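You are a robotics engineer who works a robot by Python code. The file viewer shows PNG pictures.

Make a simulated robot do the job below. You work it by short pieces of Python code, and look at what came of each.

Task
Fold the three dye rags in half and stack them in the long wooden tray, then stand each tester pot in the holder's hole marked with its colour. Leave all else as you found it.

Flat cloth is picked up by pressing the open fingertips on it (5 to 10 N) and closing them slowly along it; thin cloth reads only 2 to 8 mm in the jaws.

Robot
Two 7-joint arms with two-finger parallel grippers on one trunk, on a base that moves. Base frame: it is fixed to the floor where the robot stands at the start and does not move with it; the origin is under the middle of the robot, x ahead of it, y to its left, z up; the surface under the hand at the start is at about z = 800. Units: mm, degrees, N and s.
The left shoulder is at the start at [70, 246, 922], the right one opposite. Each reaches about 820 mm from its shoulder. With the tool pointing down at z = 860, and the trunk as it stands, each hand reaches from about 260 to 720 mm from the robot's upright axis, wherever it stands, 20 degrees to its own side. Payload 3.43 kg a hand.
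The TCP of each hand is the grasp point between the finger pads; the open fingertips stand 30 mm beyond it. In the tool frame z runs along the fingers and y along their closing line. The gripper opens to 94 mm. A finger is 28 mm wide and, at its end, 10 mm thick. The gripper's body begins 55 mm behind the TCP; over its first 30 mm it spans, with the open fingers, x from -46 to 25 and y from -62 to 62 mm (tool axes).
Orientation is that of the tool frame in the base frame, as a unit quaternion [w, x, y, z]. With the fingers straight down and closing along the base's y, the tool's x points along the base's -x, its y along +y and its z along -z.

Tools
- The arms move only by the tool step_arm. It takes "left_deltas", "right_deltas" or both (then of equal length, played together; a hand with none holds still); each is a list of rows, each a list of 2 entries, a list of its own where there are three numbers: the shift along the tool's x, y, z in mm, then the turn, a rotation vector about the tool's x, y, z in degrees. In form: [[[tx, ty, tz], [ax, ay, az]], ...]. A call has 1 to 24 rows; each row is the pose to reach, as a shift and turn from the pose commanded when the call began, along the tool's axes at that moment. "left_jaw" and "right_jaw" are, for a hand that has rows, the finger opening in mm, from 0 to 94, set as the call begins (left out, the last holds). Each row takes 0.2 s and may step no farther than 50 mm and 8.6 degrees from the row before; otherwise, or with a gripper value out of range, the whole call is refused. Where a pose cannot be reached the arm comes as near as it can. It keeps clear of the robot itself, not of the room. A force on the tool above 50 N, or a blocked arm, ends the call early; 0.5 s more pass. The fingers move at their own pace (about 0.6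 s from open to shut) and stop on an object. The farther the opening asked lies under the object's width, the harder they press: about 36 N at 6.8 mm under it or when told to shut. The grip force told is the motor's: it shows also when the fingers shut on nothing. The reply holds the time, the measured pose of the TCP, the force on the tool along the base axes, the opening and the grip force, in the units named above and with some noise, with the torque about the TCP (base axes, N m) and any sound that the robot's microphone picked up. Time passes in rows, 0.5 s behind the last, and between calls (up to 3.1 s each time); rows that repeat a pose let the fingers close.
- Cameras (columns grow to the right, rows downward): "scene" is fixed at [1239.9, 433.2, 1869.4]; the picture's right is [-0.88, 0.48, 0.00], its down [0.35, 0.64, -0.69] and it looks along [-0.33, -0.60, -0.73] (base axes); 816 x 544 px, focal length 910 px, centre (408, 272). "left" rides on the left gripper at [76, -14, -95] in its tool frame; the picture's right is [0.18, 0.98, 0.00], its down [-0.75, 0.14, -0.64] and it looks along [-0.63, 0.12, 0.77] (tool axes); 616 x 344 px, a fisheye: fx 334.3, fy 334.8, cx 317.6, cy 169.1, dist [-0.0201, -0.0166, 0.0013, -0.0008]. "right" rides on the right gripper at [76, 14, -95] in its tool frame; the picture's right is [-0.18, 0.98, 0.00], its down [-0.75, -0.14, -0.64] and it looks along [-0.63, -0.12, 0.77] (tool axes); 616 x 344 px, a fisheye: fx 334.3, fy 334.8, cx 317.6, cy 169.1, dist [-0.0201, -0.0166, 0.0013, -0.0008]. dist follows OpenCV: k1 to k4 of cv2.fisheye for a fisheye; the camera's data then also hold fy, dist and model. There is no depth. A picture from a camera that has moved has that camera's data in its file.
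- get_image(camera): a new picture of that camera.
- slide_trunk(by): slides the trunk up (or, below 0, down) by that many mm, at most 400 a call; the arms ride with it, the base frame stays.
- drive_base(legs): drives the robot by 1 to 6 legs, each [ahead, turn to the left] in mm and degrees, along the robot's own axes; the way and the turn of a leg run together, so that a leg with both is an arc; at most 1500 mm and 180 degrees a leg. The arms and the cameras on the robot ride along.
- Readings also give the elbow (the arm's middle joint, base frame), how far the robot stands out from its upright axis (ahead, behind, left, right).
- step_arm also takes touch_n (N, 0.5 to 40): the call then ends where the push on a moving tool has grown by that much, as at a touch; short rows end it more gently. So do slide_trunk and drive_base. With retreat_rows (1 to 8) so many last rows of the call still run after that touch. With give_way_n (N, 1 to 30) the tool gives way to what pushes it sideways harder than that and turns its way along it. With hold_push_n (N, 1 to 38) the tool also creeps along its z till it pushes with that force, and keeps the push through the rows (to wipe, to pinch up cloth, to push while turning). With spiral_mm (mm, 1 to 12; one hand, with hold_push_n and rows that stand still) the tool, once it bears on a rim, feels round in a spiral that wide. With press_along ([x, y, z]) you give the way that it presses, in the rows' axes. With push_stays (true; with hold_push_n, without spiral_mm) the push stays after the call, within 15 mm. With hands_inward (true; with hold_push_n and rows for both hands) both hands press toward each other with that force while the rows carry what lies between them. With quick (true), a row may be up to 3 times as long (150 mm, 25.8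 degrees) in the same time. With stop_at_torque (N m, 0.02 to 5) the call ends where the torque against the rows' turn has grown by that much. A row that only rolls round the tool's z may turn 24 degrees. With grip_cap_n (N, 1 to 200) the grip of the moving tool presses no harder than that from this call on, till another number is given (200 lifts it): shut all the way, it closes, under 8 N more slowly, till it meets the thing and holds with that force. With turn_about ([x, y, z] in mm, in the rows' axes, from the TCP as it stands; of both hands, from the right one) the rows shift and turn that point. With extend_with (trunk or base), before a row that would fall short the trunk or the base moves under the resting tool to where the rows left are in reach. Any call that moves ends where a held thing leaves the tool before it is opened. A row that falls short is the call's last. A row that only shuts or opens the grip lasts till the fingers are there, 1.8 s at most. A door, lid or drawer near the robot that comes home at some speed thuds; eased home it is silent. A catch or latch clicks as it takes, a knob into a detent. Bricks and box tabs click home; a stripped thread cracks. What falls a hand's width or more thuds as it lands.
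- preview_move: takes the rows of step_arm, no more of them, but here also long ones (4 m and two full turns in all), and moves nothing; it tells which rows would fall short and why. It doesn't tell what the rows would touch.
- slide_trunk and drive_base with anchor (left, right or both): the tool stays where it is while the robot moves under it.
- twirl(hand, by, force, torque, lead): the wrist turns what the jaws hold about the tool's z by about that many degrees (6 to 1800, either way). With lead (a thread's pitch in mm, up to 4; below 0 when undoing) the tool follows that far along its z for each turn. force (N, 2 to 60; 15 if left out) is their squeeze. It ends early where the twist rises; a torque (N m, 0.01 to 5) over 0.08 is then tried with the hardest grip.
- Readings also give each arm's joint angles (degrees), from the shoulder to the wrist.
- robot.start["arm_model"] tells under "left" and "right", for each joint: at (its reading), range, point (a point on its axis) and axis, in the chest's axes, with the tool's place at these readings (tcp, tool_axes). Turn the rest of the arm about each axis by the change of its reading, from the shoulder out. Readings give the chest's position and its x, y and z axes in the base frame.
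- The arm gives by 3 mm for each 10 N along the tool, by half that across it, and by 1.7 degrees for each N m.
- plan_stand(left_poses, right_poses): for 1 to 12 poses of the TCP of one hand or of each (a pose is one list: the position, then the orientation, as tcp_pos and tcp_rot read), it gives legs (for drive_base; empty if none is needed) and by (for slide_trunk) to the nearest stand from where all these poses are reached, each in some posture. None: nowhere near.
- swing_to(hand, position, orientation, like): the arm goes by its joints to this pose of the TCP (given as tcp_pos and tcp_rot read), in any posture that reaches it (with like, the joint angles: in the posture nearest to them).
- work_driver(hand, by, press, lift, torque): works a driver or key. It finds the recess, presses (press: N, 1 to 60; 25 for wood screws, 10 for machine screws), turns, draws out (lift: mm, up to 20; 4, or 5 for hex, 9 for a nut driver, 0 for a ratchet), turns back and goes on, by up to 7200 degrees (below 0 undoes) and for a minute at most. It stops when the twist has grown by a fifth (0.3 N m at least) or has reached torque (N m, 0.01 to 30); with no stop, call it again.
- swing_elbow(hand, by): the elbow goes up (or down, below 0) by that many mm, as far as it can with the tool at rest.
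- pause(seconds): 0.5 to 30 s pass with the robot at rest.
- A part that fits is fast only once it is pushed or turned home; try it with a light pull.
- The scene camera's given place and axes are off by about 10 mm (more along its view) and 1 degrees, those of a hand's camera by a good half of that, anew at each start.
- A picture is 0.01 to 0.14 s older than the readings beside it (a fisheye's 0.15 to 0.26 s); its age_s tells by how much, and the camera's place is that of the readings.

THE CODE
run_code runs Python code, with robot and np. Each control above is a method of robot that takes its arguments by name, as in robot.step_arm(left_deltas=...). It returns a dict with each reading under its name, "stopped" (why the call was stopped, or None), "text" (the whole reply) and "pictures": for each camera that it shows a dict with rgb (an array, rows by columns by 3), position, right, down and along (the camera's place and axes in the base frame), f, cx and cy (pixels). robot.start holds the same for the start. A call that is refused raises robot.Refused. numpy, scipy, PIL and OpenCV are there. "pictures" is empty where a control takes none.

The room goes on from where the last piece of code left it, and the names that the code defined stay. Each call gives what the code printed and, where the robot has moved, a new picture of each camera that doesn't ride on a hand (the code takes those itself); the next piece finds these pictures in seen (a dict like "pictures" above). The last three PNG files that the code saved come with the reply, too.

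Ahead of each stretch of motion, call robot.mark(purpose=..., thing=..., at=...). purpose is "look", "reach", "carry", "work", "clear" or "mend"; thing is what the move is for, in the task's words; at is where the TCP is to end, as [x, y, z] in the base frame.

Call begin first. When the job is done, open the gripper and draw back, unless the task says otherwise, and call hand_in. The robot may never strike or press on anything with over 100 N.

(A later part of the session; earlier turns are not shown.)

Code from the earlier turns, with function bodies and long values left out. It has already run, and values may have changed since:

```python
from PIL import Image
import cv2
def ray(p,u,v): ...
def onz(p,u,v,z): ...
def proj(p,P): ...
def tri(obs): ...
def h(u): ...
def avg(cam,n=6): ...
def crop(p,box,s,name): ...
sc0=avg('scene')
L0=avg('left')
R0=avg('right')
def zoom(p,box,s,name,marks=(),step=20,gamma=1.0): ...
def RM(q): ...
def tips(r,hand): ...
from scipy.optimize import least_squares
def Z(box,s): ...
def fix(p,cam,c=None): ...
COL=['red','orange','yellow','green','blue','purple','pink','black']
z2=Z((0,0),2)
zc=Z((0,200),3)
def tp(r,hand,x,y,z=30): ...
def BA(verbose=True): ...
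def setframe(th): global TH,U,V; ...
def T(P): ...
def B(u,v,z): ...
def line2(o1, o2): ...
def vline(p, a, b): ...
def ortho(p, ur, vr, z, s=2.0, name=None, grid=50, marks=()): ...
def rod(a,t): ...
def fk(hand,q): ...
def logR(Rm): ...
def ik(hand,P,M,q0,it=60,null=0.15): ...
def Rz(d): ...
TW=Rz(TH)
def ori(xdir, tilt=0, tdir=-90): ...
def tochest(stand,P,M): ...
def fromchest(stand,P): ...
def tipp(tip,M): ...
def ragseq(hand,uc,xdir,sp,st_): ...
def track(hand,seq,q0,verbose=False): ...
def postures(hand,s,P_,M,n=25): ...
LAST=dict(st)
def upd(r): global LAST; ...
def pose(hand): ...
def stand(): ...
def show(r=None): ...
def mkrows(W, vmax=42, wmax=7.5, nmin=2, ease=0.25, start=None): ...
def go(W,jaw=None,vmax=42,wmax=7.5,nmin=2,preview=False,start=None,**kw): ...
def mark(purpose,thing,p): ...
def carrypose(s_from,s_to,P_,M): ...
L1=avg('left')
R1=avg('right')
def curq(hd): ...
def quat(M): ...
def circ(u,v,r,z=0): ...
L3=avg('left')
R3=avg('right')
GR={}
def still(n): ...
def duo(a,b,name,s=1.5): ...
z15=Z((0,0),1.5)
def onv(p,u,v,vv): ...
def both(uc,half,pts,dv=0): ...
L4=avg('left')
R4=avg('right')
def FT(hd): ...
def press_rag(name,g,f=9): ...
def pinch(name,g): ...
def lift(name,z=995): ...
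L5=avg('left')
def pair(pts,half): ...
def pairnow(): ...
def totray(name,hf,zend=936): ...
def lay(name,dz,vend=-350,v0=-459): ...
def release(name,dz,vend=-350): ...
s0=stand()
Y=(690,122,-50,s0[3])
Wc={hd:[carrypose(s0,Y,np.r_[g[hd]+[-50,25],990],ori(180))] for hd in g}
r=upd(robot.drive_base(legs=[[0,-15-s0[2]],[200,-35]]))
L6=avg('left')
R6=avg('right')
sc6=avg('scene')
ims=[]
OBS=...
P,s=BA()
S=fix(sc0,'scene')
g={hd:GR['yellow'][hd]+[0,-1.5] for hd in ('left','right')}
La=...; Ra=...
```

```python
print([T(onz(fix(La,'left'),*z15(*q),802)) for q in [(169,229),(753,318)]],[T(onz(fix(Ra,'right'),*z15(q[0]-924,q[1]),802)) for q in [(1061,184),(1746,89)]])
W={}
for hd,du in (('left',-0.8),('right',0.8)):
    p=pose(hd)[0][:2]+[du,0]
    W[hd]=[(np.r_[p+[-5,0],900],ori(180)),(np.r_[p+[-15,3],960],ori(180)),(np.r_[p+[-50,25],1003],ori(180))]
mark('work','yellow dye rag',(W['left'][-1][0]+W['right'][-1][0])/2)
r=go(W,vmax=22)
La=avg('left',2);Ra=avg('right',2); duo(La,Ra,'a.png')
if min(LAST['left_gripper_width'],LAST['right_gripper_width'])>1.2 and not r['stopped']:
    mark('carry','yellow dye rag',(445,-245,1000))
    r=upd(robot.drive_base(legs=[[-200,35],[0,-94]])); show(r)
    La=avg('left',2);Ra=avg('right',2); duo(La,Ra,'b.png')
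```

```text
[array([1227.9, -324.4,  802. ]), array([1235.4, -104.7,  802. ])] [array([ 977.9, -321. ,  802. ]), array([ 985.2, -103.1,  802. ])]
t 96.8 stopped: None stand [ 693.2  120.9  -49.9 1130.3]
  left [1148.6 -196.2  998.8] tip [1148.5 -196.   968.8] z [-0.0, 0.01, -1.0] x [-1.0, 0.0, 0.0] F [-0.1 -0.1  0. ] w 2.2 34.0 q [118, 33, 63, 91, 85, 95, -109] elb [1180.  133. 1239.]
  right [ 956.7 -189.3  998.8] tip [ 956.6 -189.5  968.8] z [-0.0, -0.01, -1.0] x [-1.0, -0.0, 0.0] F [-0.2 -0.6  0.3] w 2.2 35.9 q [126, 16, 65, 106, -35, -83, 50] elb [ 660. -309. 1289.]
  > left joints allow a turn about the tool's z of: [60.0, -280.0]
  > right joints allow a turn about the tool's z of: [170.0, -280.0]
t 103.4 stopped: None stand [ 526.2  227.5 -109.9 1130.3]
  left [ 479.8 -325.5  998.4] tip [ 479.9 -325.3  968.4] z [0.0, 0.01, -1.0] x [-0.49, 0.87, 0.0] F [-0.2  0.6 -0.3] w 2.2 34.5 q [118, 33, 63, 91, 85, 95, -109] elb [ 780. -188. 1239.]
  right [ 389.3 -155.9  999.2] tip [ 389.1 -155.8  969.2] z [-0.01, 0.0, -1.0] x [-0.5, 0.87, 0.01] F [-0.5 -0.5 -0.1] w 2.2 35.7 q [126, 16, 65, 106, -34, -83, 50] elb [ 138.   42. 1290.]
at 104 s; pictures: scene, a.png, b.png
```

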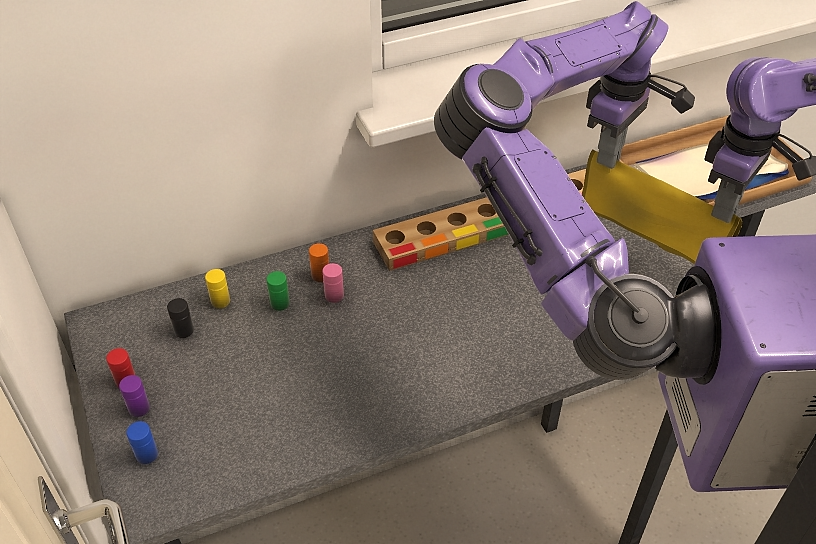

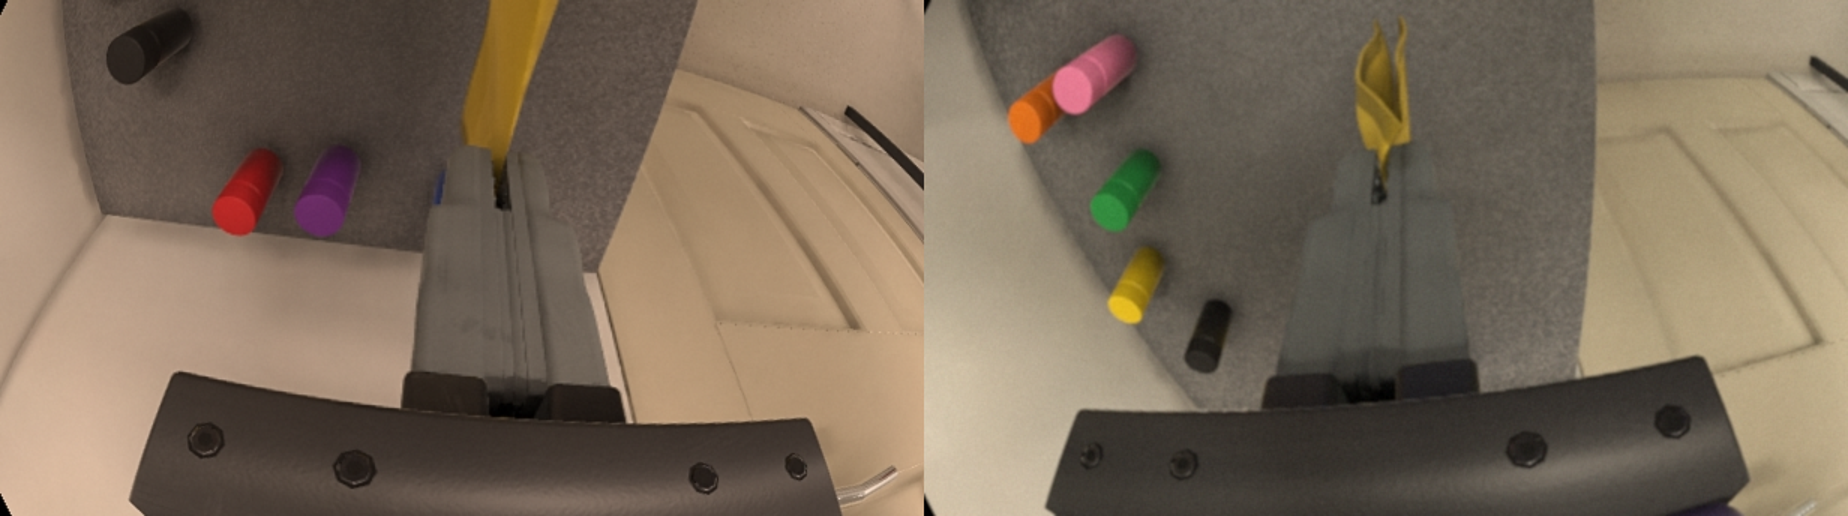

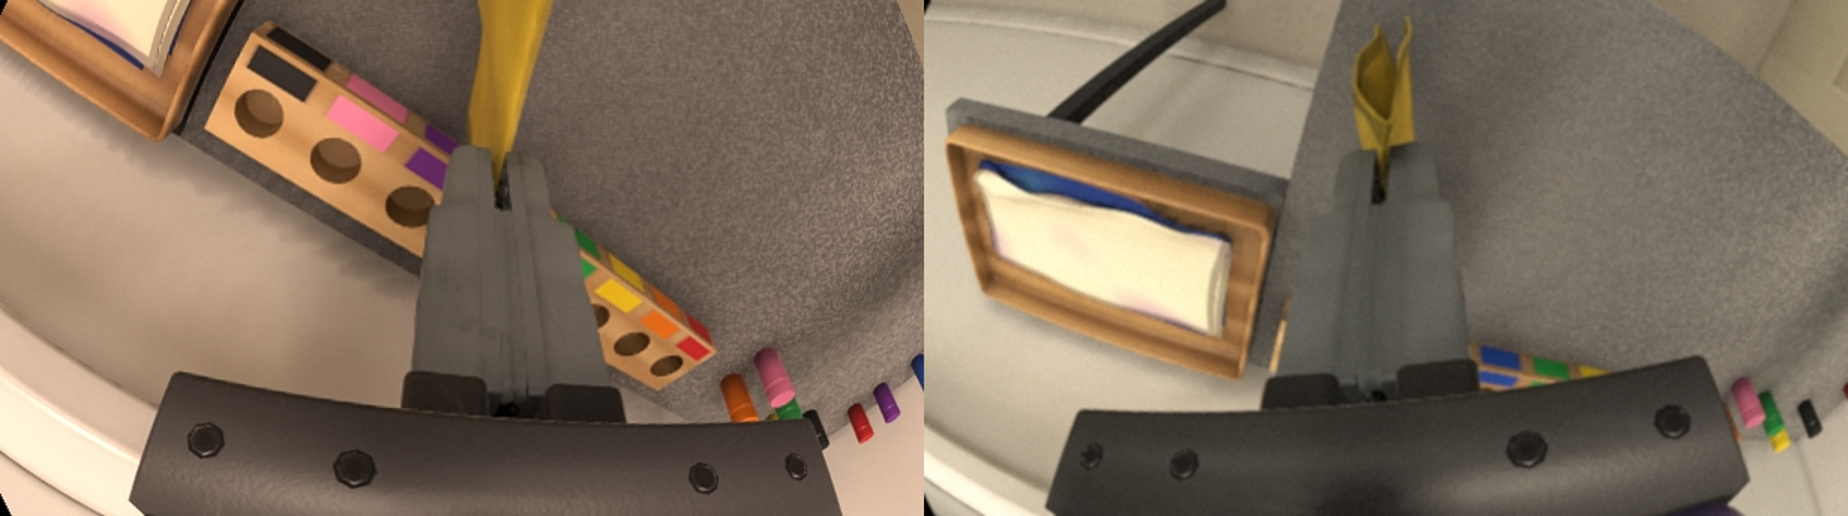

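```python
L7=avg('left');R7=avg('right')
zz=Z((0,0),1)
# stack: raised corner of the white rag, seen from scene (earlier) and right camera (now)
px=proj(S,B(60,-348,812))[0]
Q,e=tri([(S,*px),(fix(R7,'right'),*z15(975-924,178))]); print('white fold, right end',T(Q),e)
px=proj(S,B(71,-442,812))[0]
Q,e=tri([(S,*px),(fix(R7,'right'),*z15(996-924,256))]); print('white hem, right end',T(Q),e)
ortho(fix(R7,'right'),(20,370),(-510,-290),814,3,'b.png');
totray('yellow',96,zend=942)
La=avg('left',2);Ra=avg('right',3); duo(La,Ra,'a.png'); s_=avg('scene',3); zoom(s_,(640,90,816,230),6,'c.png')
```

```text
white fold, right end [  79.9 -332.   830.8] [np.float64(0.10083526578260825), np.float64(0.10083526578255372)]
white hem, right end [  66.6 -444.4  810.7] [np.float64(2.0491093109486065), np.float64(2.0491093109486584)]
17 rows: every row is in reach
t 107.9 stopped: None stand [ 525.9  227.4 -109.9 1130.6]
  left [ 290.  -432.9  962. ] tip [ 290.  -455.1  941.9] z [-0.0, -0.74, -0.67] x [-1.0, 0.0, 0.0] F [-0.3  0.1  0.4] w 2.2 34.5 q [103, -5, 58, 56, 48, 77, -19] elb [ 590. -170. 1180.]
  right [  98.  -432.6  961. ] tip [  97.9 -455.   941. ] z [-0.0, -0.74, -0.67] x [-1.0, 0.0, -0.0] F [-2.3  2.5  4.1] w 2.2 35.9 q [95, 30, 72, 62, -84, -38, -60] elb [  66.   38. 1146.]
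  > left joints allow a turn about the tool's z of: [160.0, -230.0]
  > right joints allow a turn about the tool's z of: [320.0, -110.0]
at 109 s; pictures: scene, b.png, a.png, c.png
```

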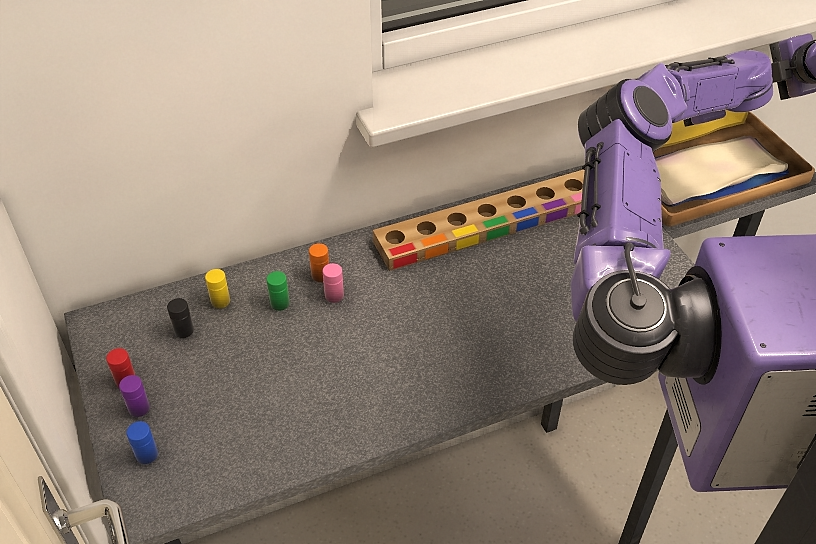

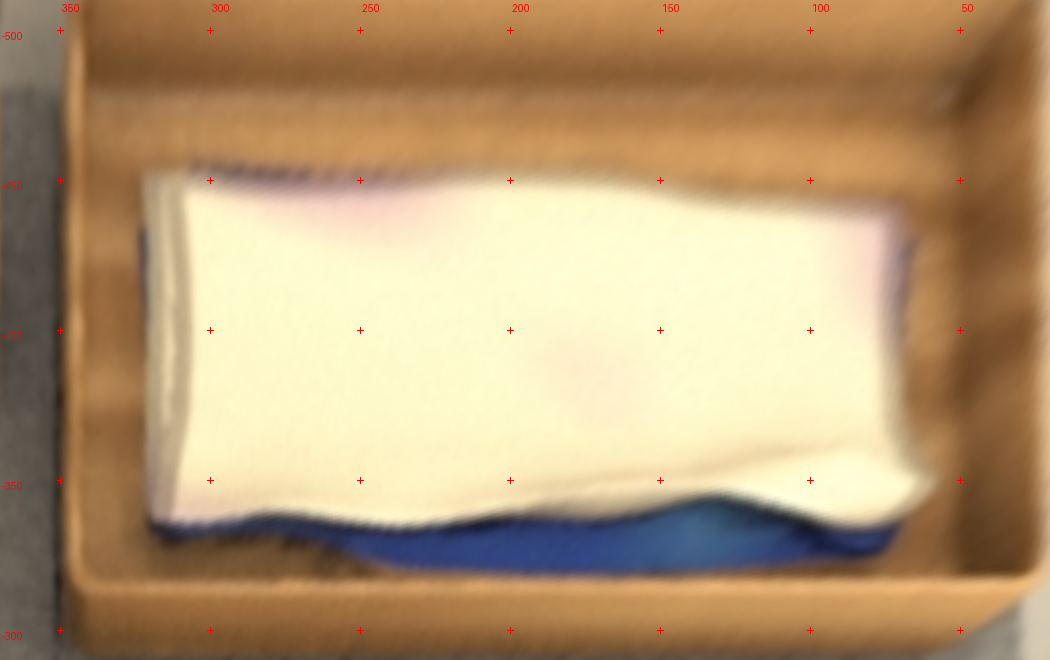

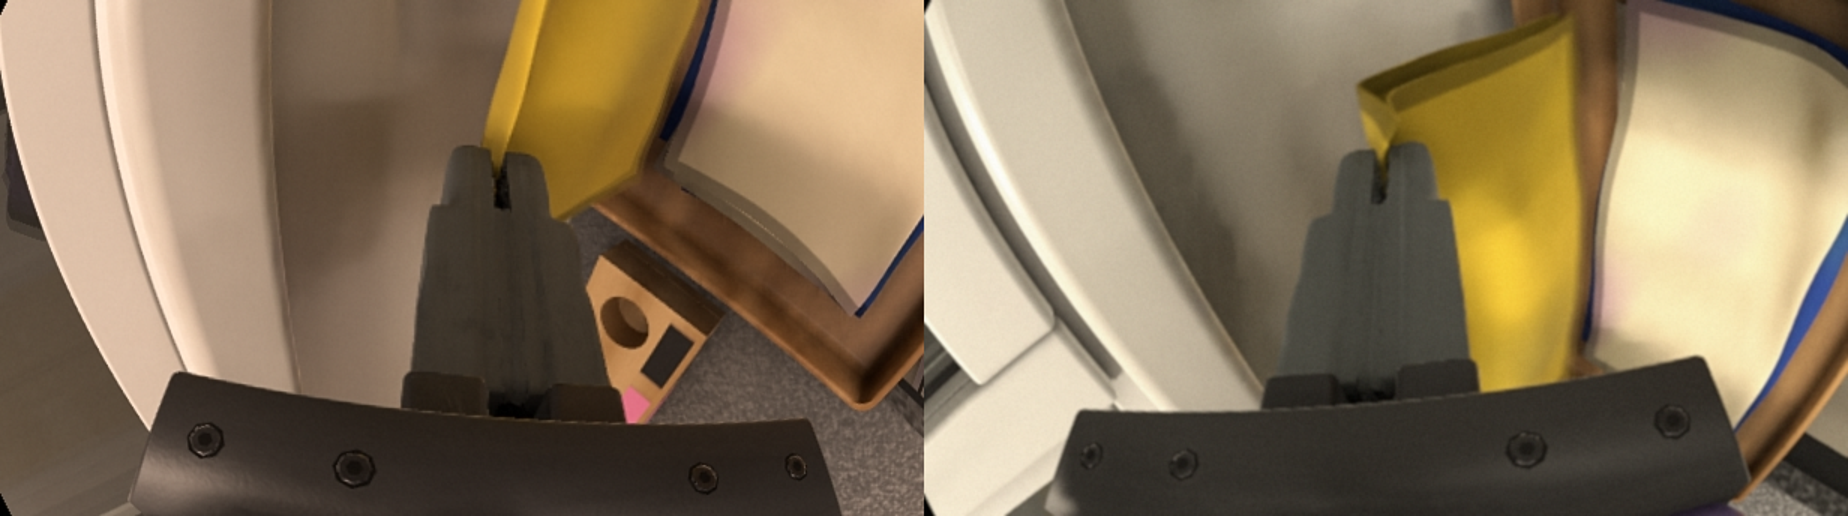

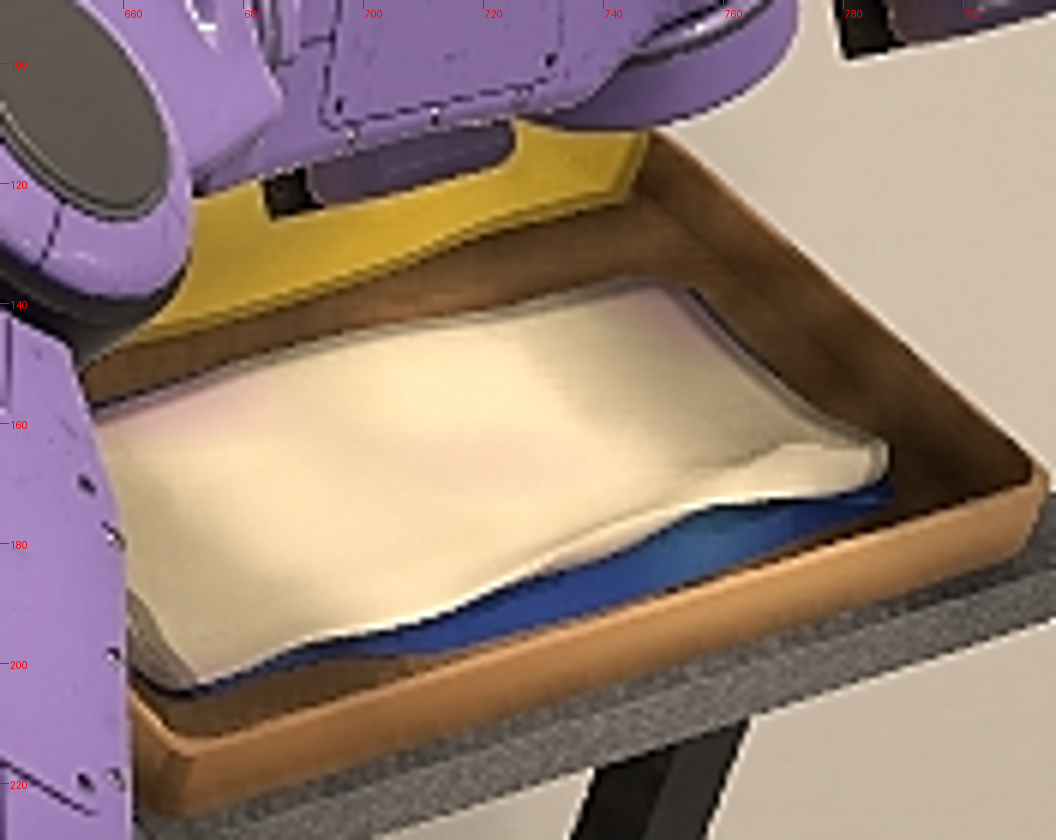

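```python
W=both(195,96,[(0,-461,923,48),(0,-450,908,48),(0,-420,888,46),(0,-387,861,43),(0,-355,839,41)])
mark('carry','yellow dye rag',tipp((195,-355,839),ori(180,41)))
go(W,vmax=14)
La=avg('left',3);Ra=avg('right',4); duo(La,Ra,'a.png')
```

```text
t 111.6 stopped: None stand [ 525.7  227.4 -109.9 1129.7]
  left [ 290.4 -335.5  861.1] tip [ 290.4 -355.3  838.6] z [0.0, -0.66, -0.75] x [-1.0, -0.0, -0.0] F [-0.5 -0.2  0.4] w 2.2 34.6 q [99, -6, 56, 71, 44, 80, -4] elb [ 587. -173. 1156.]
  right [  98.4 -335.5  862.5] tip [  98.4 -355.1  839.8] z [0.0, -0.65, -0.76] x [-1.0, -0.0, 0.0] F [-1.8  1.8  4. ] w 2.2 35.9 q [93, 44, 66, 84, -101, -36, -45] elb [  24.   92. 1129.]
  > left joints allow a turn about the tool's z of: [170.0, -230.0]
  > right joints allow a turn about the tool's z of: [220.0, -130.0]
at 112 s; pictures: scene, a.png
```

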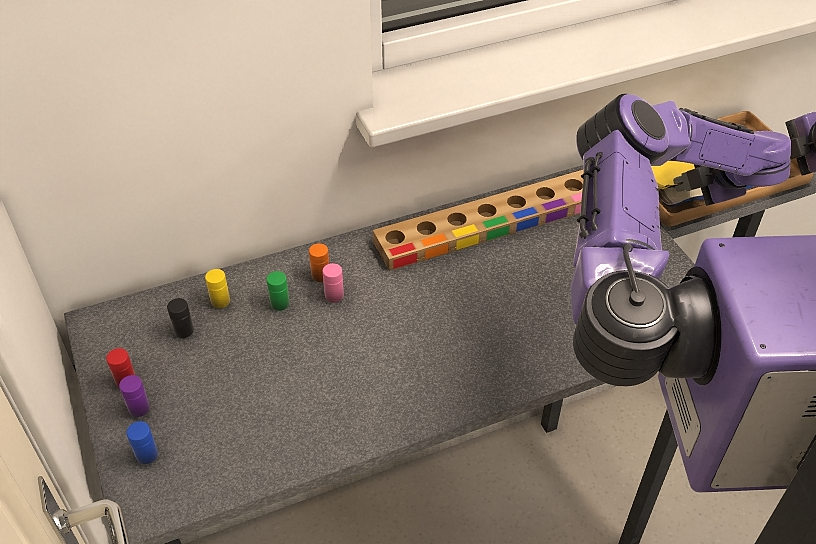

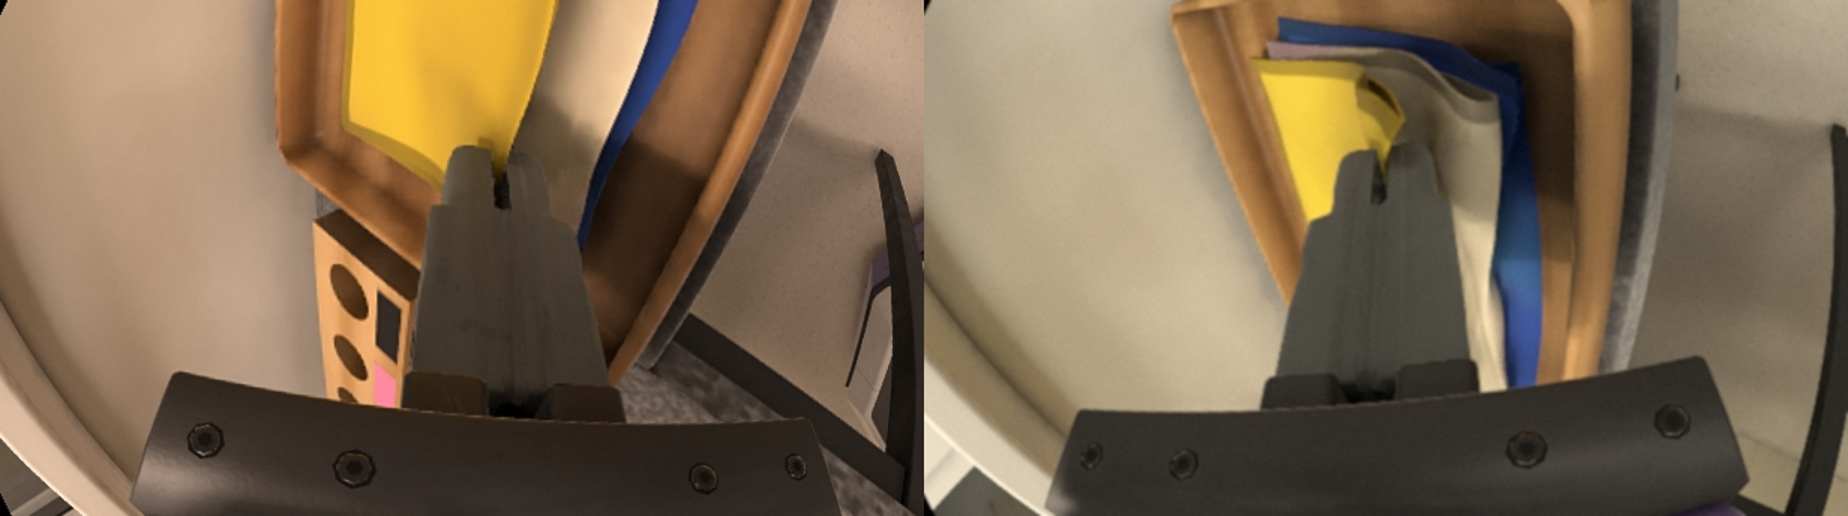

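```python
release('yellow',14,vend=-355)
La=avg('left',5);Ra=avg('right',6); duo(La,Ra,'a.png'); s_=avg('scene',4)
zoom(Ra,(160,0,400,200),5,'b.png',step=0); zoom(La,(170,0,410,150),5,'c.png',step=0)
```

```text
t 114.3 stopped: None stand [ 525.7  227.5 -109.9 1131.7]
  left [ 289.4 -274.6  936.3] tip [ 289.3 -290.4  910.8] z [-0.0, -0.53, -0.85] x [-1.0, 0.0, 0.0] F [-0.4 -0.  -0.1] w 16.2 0.1 q [108, -2, 65, 82, 54, 88, -10] elb [ 607. -171. 1210.]
  right [  98.2 -274.   934.6] tip [  98.2 -290.   909.2] z [-0.0, -0.53, -0.85] x [-1.0, -0.0, 0.0] F [-1.4  1.4  3.1] w 16.2 0.0 q [104, 54, 67, 98, -84, -56, -45] elb [   1.  141. 1167.]
  > left joints allow a turn about the tool's z of: [160.0, -250.0]
  > right joints allow a turn about the tool's z of: [220.0, -120.0]
at 114 s; pictures: scene, a.png, b.png, c.png
```

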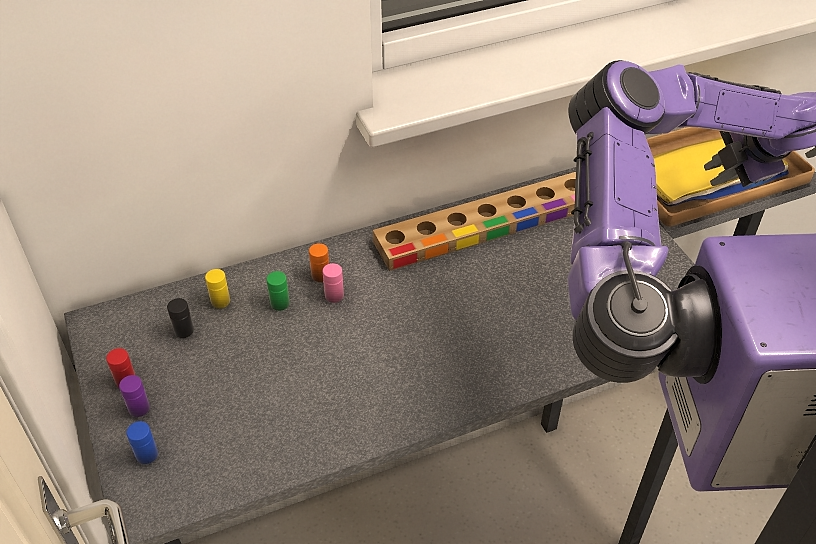

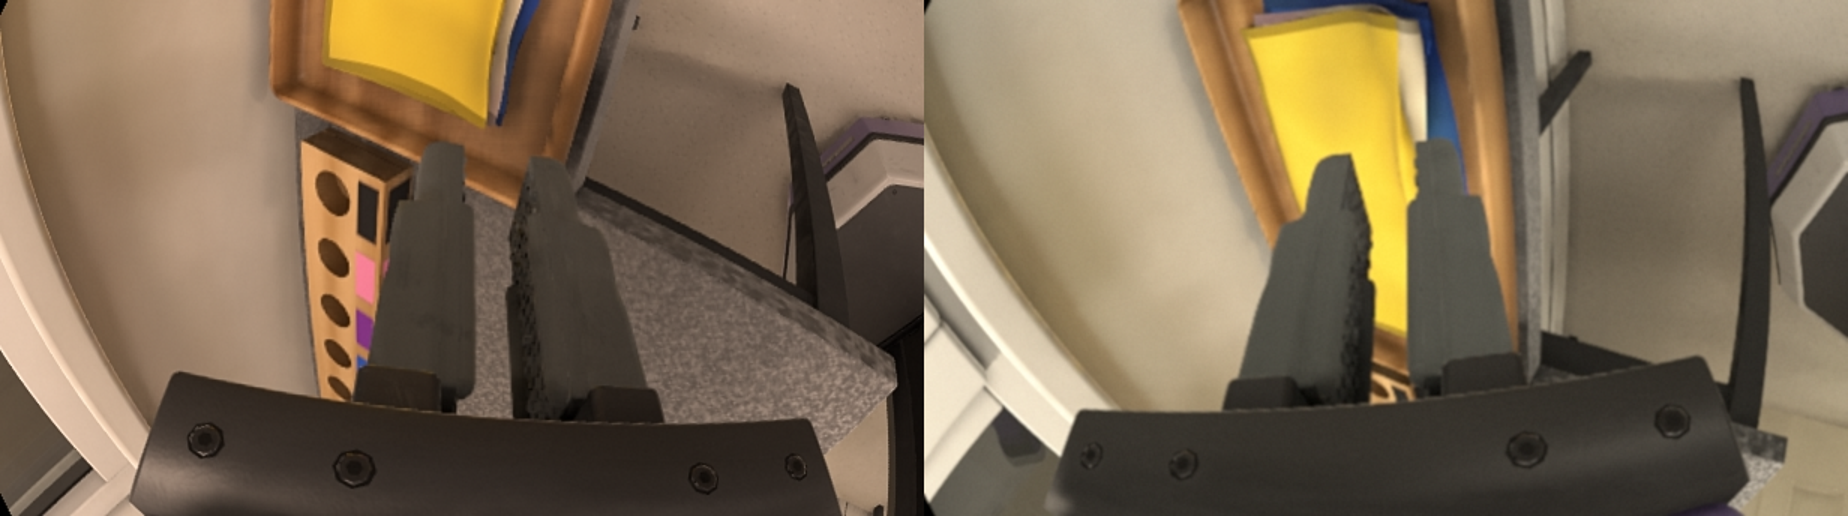

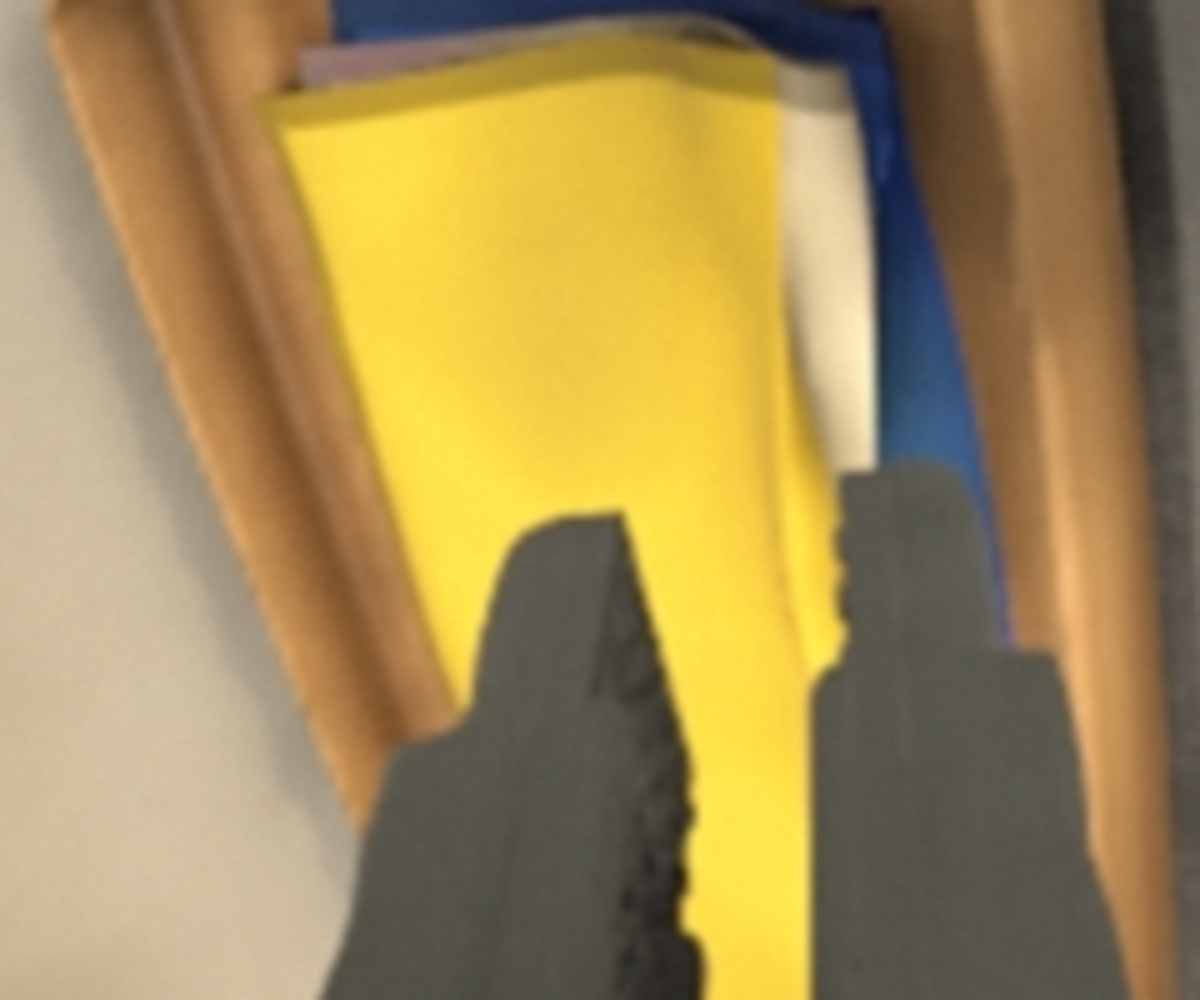

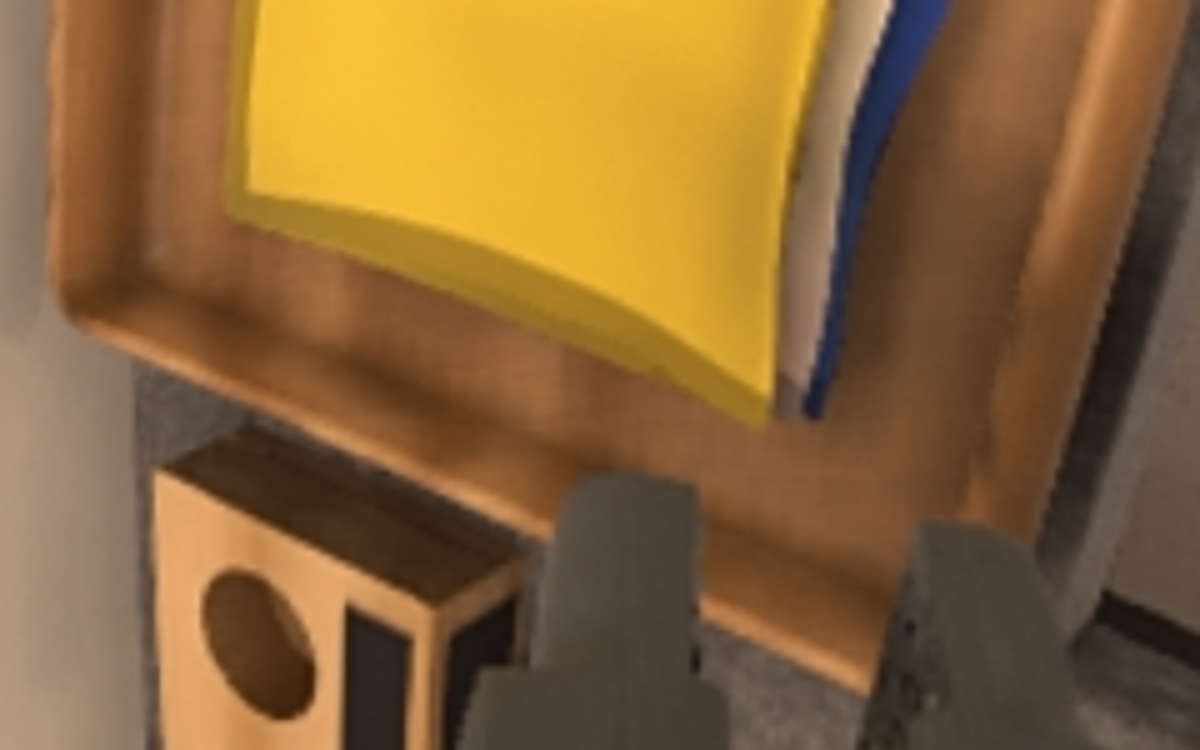

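```python
POT={c:T(P['p_'+c])[:2] for c in COL}; HOLE={c:T(P['h_'+c])[:2] for c in COL}
TILT=26
def pori(lean,tilt=None): return ori(lean+180,TILT if tilt is None else tilt,lean)
def ptcp(xy,zb,M): # TCP for a pot whose bottom is at zb
    return np.r_[xy,zb+50]-15*M[:,2]
LEAN={'pink':-75,'orange':-75,'green':-70,'yellow':-65,'black':-55,'blue':-25,'purple':-20,'red':-35}
HLEAN={'red':-90,'orange':-90,'yellow':-92,'green':-95,'blue':-100,'purple':-105,'pink':-108,'black':-110}
s0=stand()
def potseq(c):
    M=pori(LEAN[c]);H=pori(HLEAN[c]); mid=(POT[c]+HOLE[c])/2; mid[1]=-330
    return [(s0,ptcp(POT[c],870,M),M),(s0,ptcp(POT[c],800,M),M),(s0,ptcp(POT[c],875,M),M),(s0,ptcp(mid,880,pori((LEAN[c]+HLEAN[c])/2)),pori((LEAN[c]+HLEAN[c])/2)),(s0,ptcp(HOLE[c],845,H),H),(s0,ptcp(HOLE[c],805,H),H)]
for q0 in (curq('left'),np.array([95,30,60,90,-90,-60,-50.])):
    print('branch',q0)
    for c in COL:
        w,mm,res=track('left',potseq(c),q0); print(c,'err %.1f margin %.0f'%(w,mm),res[1].round(),res[3].round(),res[5].round())
```

```text
branch [108.1  -1.5  64.6  81.7  54.3  88.1 -10.4]
red err 0.0 margin 4 [  95.  100.   67.   56.   68.   62. -160.] [  76.  117.   96.  109.   55.   73. -155.] [  88.   83.   77.  103.   48.   67. -150.]
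orange err 0.0 margin 10 [ 104.   95.   61.   98.   49.   66. -152.] [  93.  106.   84.  128.   42.   85. -152.] [ 100.   75.   64.  104.   47.   68. -140.]
yellow err 14.6 margin 1 [  95.   95.   69.   72.   66.   59. -168.] [  82.  111.   93.  124.   48.   79. -153.] [  96.   68.   68.  104.   45.   70. -136.]
green err 0.0 margin 5 [  89.  103.   75.   96.   54.   63. -156.] [  82.  103.   94.  129.   43.   84. -147.] [  98.   59.   66.  101.   46.   70. -133.]
blue err 0.0 margin 17 [  75.  124.   78.   83.   64.   57. -142.] [  62.  111.  110.  122.   48.   79. -135.] [  93.   52.   72.   97.   46.   71. -135.]
purple err 0.0 margin 19 [  91.  110.   73.   70.   54.   69. -140.] [  77.  107.   98.  125.   40.   88. -136.] [  96.   42.   67.   92.   51.   67. -134.]
pink err 0.0 margin 12 [  92.  104.   72.  110.   45.   67. -148.] [  93.   84.   84.  130.   37.   91. -140.] [  99.   31.   62.   85.   58.   63. -133.]
black err 8.0 margin 1 [  90.   99.   73.   68.   68.   59. -166.] [  83.   98.   94.  130.   40.   88. -142.] [  95.   22.   67.   75.   59.   65. -137.]
branch [ 95.  30.  60.  90. -90. -60. -50.]
red err 471.3 margin 1 [ 119.  104.   54.   57.  -88.  -68. -171.] [ 111.  119.   74.  108.  -88.  -89. -171.] [ 106.   83.   58.  104.  -95.  -65. -171.]
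orange err 0.0 margin 16 [103.  95.  62.  98. -94. -66.  65.] [105. 106.  74. 128. -89. -88.  78.] [ 99.  75.  64. 104. -96. -68.  77.]
yellow err 0.0 margin 20 [103.  95.  62.  72. -82. -60.  44.] [102. 112.  77. 124. -88. -87.  72.] [ 98.  68.  65. 104. -96. -69.  83.]
green err 0.0 margin 15 [102. 105.  65.  96. -93. -66.  58.] [101. 104.  77. 129. -89. -88.  81.] [ 97.  59.  66. 101. -95. -70.  86.]
blue err 417.0 margin 1 [  92.  126.   74.   84.  -92.  -67. -171.] [  88.  111.   88.  122.  -89.  -88. -171.] [  98.   51.   65.   98.  -94.  -68. -171.]
purple err 386.5 margin 1 [  99.  111.   69.   71.  -92.  -72. -171.] [  91.  107.   86.  125.  -89.  -91. -171.] [  96.   43.   68.   92.  -93.  -67. -171.]
pink err 0.0 margin 14 [102. 105.  64. 110. -98. -70.  68.] [103.  84.  73. 130. -89. -90.  94.] [ 96.  33.  67.  85. -89. -66.  81.]
black err 496.3 margin 1 [ 123.  102.   50.   69.  -88.  -67. -171.] [ 117.  100.   62.  130.  -89.  -93. -171.] [  89.   25.   76.   76.  -91.  -71. -171.]
at 114 s; pictures: none, as the robot has not moved
```

```python
from scipy.ndimage import map_coordinates
def Bv(X): X=np.atleast_2d(X); return X@TW.T
def sample(img,pts): return np.stack([map_coordinates(img[...,k],[pts[...,1],pts[...,0]],order=1,mode='nearest') for k in range(3)],-1)
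def snap(p,pts,nrm,w=3.,sign=0):
    img=p.get('_f')
    if img is None: img=cv2.GaussianBlur(np.sqrt(p['rgb'].astype(np.float32)*255),(0,0),0.6)
    t=np.arange(-w,w+.01,.25); q=pts[:,None,:]+t[None,:,None]*nrm[:,None,:]
    d=sample(img,q+0.5*nrm[:,None,:])-sample(img,q-0.5*nrm[:,None,:])
    gmag=np.linalg.norm(d,axis=-1) if sign==0 else sign*d.sum(-1)/1.7
    k=gmag.argmax(1); gm=gmag.max(1); ok=(k>0)&(k<len(t)-1)&(gm>5)
    wgt=np.maximum(gmag-0.7*gm[:,None],0)*(abs(np.arange(len(t))[None]-k[:,None])<6); off=(wgt*t).sum(1)/np.maximum(wgt.sum(1),1e-9)
    H,Wd=img.shape[:2]; ok&=(pts[:,0]>3)&(pts[:,0]<Wd-4)&(pts[:,1]>3)&(pts[:,1]<H-4)
    return pts+off[:,None]*nrm,ok,gm
ANG=np.linspace(0,2*np.pi,72,endpoint=False)
def ring(p,c,r,z,ang=ANG):
    d=np.c_[np.cos(ang),np.sin(ang),0*ang]; X=np.r_[c,z]+r*d
    a=proj(p,Bv(X)); tg=proj(p,Bv(X+0.1*np.c_[-d[:,1],d[:,0],0*ang]))-a; n=np.c_[tg[:,1],-tg[:,0]]; n/=np.linalg.norm(n,axis=1)[:,None]
    n*=np.sign(((proj(p,Bv(X+0.1*d))-a)*n).sum(1))[:,None]
    return a,n
def fit_ring(p,c,r,z,sign=0,free_r=True,ws=(4,2.5,2),ang=ANG):
    x=np.r_[c,r]
    for w in ws:
        a,n=ring(p,x[:2],x[2],z,ang); e,ok,gm=snap(p,a,n,w,sign)
        if ok.sum()<12: return None
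        f=lambda y:np.r_[((ring(p,y[:2],y[2],z,ang)[0]-e)*n).sum(1)[ok],(y[2]-r)*(0.01 if free_r else 20)]
        s=least_squares(f,x,loss='cauchy',f_scale=0.4); x=s.x
    return x,ok.sum(),np.median(abs(s.fun))
PICS={'sc0':('scene',sc0),'L0':('left',L0),'L1':('left',L1),'L3':('left',L3),'L4':('left',L4),'L5':('left',L5),'L6':('left',L6),'L7':('left',L7),'R0':('right',R0),'R1':('right',R1),'R3':('right',R3),'R4':('right',R4),'R6':('right',R6)}
for c,xy in dict(black=(259,112),pink=(336,160),orange=(631,344),red=(666,366)).items(): OBS.append(('left',L7,'h_'+c,*z15(*xy),0.8))
NEW=[]
for o in OBS:
    cam,p,n,u,v,sg=o
    if n[:2] in('h_','p_'):
        pf=fix(p,cam); z=827.3 if n[0]=='h' else 860.
        c0=T(onz(pf,u,v,z))[:2]; f=fit_ring(pf,c0,16.5 if n[0]=='h' else 15,z,1 if n[0]=='h' else 0,ws=(3,2,2))
        nm=[k for k,(a,b) in PICS.items() if b is p][0]
        if f is None: print(nm,n,'fail'); NEW.append(o); continue
        print(nm,n,(f[0][:2]-T(P[n])[:2]).round(1),'r %.1f n %d res %.2f'%(f[0][2],f[1],f[2]))
        NEW.append((cam,p,n,*proj(pf,Bv(np.r_[f[0][:2],z]))[0],0.3 if cam=='scene' else 0.45) if f[1]>50 and f[2]<0.4 else o)
    else: NEW.append(o)
```

```text
sc0 h_red [0.4 0.1] r 15.9 n 72 res 0.11
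sc0 h_orange [0.3 0.2] r 15.9 n 72 res 0.11
sc0 h_yellow [0.4 0.1] r 15.9 n 72 res 0.11
sc0 h_green [0.3 0.1] r 15.9 n 72 res 0.11
sc0 h_blue [0.3 0.3] r 15.9 n 72 res 0.12
sc0 h_purple [0.2 0.3] r 15.9 n 72 res 0.11
sc0 h_pink [0.1 0.3] r 15.9 n 72 res 0.10
sc0 h_black [0.1 0.3] r 15.9 n 72 res 0.09
R0 h_red [ 1.2 -0.7] r 14.8 n 72 res 0.17
R0 h_orange [ 1.2 -0.7] r 15.1 n 72 res 0.06
R0 h_yellow [ 1.  -0.4] r 15.3 n 72 res 0.07
R0 h_green [ 0.6 -0.2] r 15.4 n 72 res 0.08
R0 h_blue [ 0.5 -0.2] r 15.6 n 72 res 0.08
R0 h_purple [ 0.4 -0.1] r 15.7 n 72 res 0.08
R0 h_pink [ 0.4 -0.2] r 15.8 n 72 res 0.06
L0 h_red [ 1.1 -0.9] r 15.7 n 72 res 0.08
L0 h_orange [ 1.  -0.6] r 15.7 n 72 res 0.08
R1 h_red [ 0.6 -0.1] r 15.0 n 72 res 0.07
R1 h_orange [ 0.8 -0.3] r 15.2 n 72 res 0.11
R1 h_yellow [ 0.9 -0.1] r 15.4 n 72 res 0.08
R1 h_green [ 0.7 -0. ] r 15.4 n 72 res 0.06
R1 h_blue [0.7 0.3] r 15.4 n 72 res 0.07
R1 h_purple [0.7 0.2] r 15.5 n 72 res 0.06
L1 h_red [ 1.1 -0.6] r 15.6 n 72 res 0.06
L1 h_orange [ 1.  -0.6] r 15.7 n 72 res 0.07
L1 h_yellow [ 1.  -0.7] r 15.7 n 72 res 0.07
L1 h_green [ 0.8 -0.6] r 15.7 n 72 res 0.08
R3 h_black [ 1.2 -0.3] r 15.6 n 72 res 0.07
R3 h_pink [ 1.2 -0.2] r 15.5 n 72 res 0.07
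R3 h_orange [ 1.3 -0.1] r 14.7 n 72 res 0.08
L3 h_red [0.7 1.1] r 15.7 n 72 res 0.08
L3 h_orange [0.9 0.9] r 15.8 n 72 res 0.08
L3 h_yellow [0.9 0.7] r 15.9 n 72 res 0.08
L3 h_green [1.  0.5] r 15.9 n 72 res 0.07
sc0 p_red [ 0.8 -1.8] r 14.8 n 71 res 0.10
sc0 p_purple [ 0.6 -0.8] r 15.0 n 72 res 0.12
sc0 p_blue [ 1.  -1.1] r 14.9 n 71 res 0.14
sc0 p_black [ 0.5 -1.3] r 14.9 n 71 res 0.16
sc0 p_yellow [ 0.8 -0.8] r 14.8 n 71 res 0.10
sc0 p_green [ 0.4 -0.6] r 14.7 n 72 res 0.17
sc0 p_orange [ 0.1 -0.6] r 14.8 n 72 res 0.09
sc0 p_pink [ 0.1 -1. ] r 15.0 n 70 res 0.11
L6 p_black [ 1.  -0.5] r 14.8 n 69 res 0.11
L6 p_red [ 1.  -0.5] r 14.8 n 71 res 0.15
L6 p_purple [1.5 0.9] r 14.7 n 57 res 0.12
L6 p_blue [1.5 0.6] r 14.9 n 68 res 0.15
L4 p_orange [-0.  -0.7] r 14.9 n 72 res 0.10
L4 p_pink [-0.  -0.8] r 15.0 n 70 res 0.07
L4 p_green [ 0.4 -0.4] r 15.0 n 70 res 0.12
L4 p_yellow [ 1.3 -0.9] r 14.9 n 71 res 0.09
L4 p_black [ 0.5 -1. ] r 14.8 n 68 res 0.22
R6 p_orange [1.3 0. ] r 14.7 n 70 res 0.18
R6 p_pink [ 1.3 -1.2] r 15.1 n 70 res 0.07
R6 p_green [ 1.  -0.3] r 14.7 n 69 res 0.12
R6 p_yellow [ 1.5 -0.1] r 14.5 n 72 res 0.17
R4 h_red [-0.3 -0.9] r 15.5 n 72 res 0.07
R4 h_orange [-0.4 -0.8] r 15.6 n 72 res 0.06
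R4 h_yellow [-0.5 -0.7] r 15.7 n 72 res 0.05
R4 h_green [-0.5 -0.4] r 15.6 n 65 res 0.06
L5 h_black [-0.7 -0.4] r 16.2 n 52 res 0.08
L5 h_pink [-0.5 -0.3] r 16.1 n 72 res 0.08
L5 h_purple [-0.4 -0.3] r 15.9 n 72 res 0.08
L7 h_black [-1.  -0.8] r 16.0 n 72 res 0.09
L7 h_pink [-0.8 -0.6] r 16.0 n 72 res 0.10
L7 h_orange [-0.8  0.1] r 15.7 n 72 res 0.08
L7 h_red [-1.1  0.4] r 15.6 n 72 res 0.08
at 114 s; pictures: none, as the robot has not moved
```

```python
OBS=NEW
P,s=BA(); S=fix(sc0,'scene')
POT={c:T(P['p_'+c])[:2] for c in COL}; HOLE={c:T(P['h_'+c])[:2] for c in COL}
print(POT,HOLE)
LEAN={'pink':-65,'orange':-65,'green':-58,'yellow':-52,'black':-42,'blue':-20,'purple':-40,'red':-30}
HLEAN={'red':-85,'orange':-88,'yellow':-90,'green':-92,'blue':-96,'purple':-100,'pink':-104,'black':-108}
def pre(c,back=45,up=30):
    M=pori(LEAN[c]); return ptcp(POT[c],800,M)-back*M[:,2]+[0,0,up],M
pp,M=pre('pink')
pr,Mr=pose('right')
W={'left':[((480,-270,975),ori(160,20,-80)),(pp,M)],'right':[(pr+[10,60,25],ori(180,18)),(np.array([150,-110,990]),ori(180,0))]}
go(W,preview=True)
rows=mkrows(W); print(len(rows['left']))
```

```text
{'scene': [-1.69, -1.72, -3.15, 0.09, 0.22, -0.1], 'left': [-2.53, -4.55, 5.08, -0.75, -0.3, 0.89], 'right': [3.25, -4.35, 2.96, -0.77, -0.27, -0.22]}
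holder [742.53, -512.38, -5.89, 55.97, 827.48, 799.53, 860.22] rms 0.6477235088729255
{'red': array([1256.6, -328.4]), 'orange': array([ 926.6, -420.2]), 'yellow': array([1090.1, -427.7]), 'green': array([1005.4, -387.4]), 'blue': array([1254. , -193.4]), 'purple': array([1248.6, -273.5]), 'pink': array([ 921.2, -370.5]), 'black': array([1157.1, -390.5])} {'red': array([ 792., -432.]), 'orange': array([ 736. , -432.1]), 'yellow': array([ 680.1, -432.2]), 'green': array([ 624.1, -432.3]), 'blue': array([ 568.1, -432.4]), 'purple': array([ 512.2, -432.5]), 'pink': array([ 456.2, -432.6]), 'black': array([ 400.2, -432.7])}
18 rows: every row is in reach
18
at 114 s; pictures: scene
```

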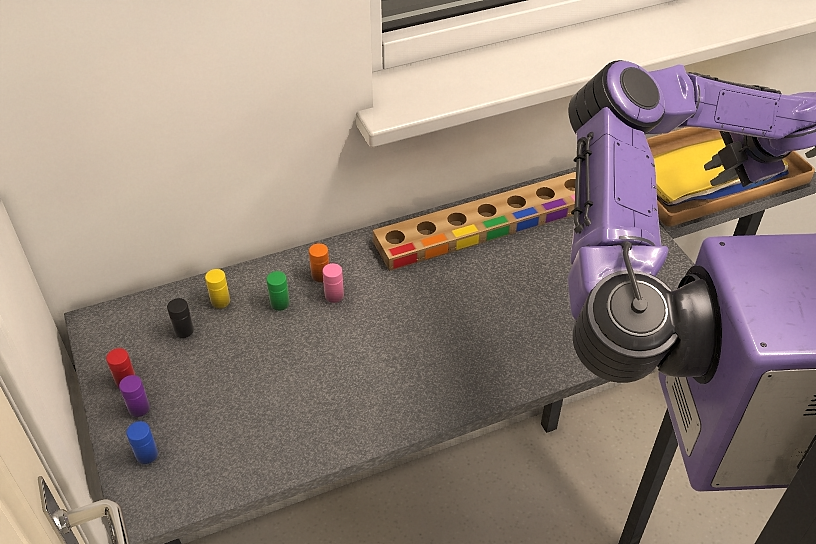

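```python
def pre(c,back=45,up=10):
    M=pori(LEAN[c]); return ptcp(POT[c],800,M)-back*M[:,2]+[0,0,up],M
pp,M=pre('pink')
W={'left':[((480,-275,955),ori(160,24,-82)),(pp,M)],'right':[(pr+[10,50,20],ori(180,20)),(np.array([150,-110,990]),ori(180,0))]}
mark('reach','pink tester pot',pp)
go(W,jaw={'left':48,'right':50},grip_cap_n=15)
def look_pot(c,name='a.png'):
    p=avg('left',4); pf=fix(p,'left'); f=fit_ring(pf,POT[c],15,860.2,0,ws=(6,3,2))
    print(c,'fit',f,'diff',f[0][:2]-POT[c])
    zoom(p,(150,0,500,260),3,name,[tuple(x) for x in ring(pf,f[0][:2],f[0][2],860.2)[0][::4]]+[(*x,(255,255,0)) for x in ring(pf,f[0][:2],14.5,800)[0][::4]],step=0)
    return f[0][:2],p
xy,p_=look_pot('pink')
s_=avg('scene'); zoom(s_,(600,100,816,240),6,'b.png',step=0)
```

```text
t 118.5 stopped: None stand [ 525.9  227.4 -109.9 1129.3]
  left [ 911.  -344.4  915.1] tip [ 916.7 -356.2  888.1] z [0.19, -0.39, -0.9] x [-0.38, 0.81, -0.44] F [-0.5 -0.4  0.4] w 48.2 0.1 q [138, 115, 46, 117, 22, 101, -158] elb [1008.   36. 1039.]
  right [ 149.8 -109.7  990.5] tip [ 149.9 -109.7  960.5] z [0.0, 0.0, -1.0] x [-1.0, 0.01, -0.0] F [-0.4 -0.5 -0.1] w 50.2 0.1 q [125, 60, 60, 117, -44, -100, -27] elb [  -3.  189. 1213.]
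  > left joints allow a turn about the tool's z of: [20.0, -360.0]
  > right joints allow a turn about the tool's z of: [280.0, -160.0]
pink fit (array([ 923.7, -370.2,   15.2]), np.int64(57), np.float64(0.2134575001836706)) diff [2.5 0.3]
at 119 s; pictures: scene, a.png, b.png
```

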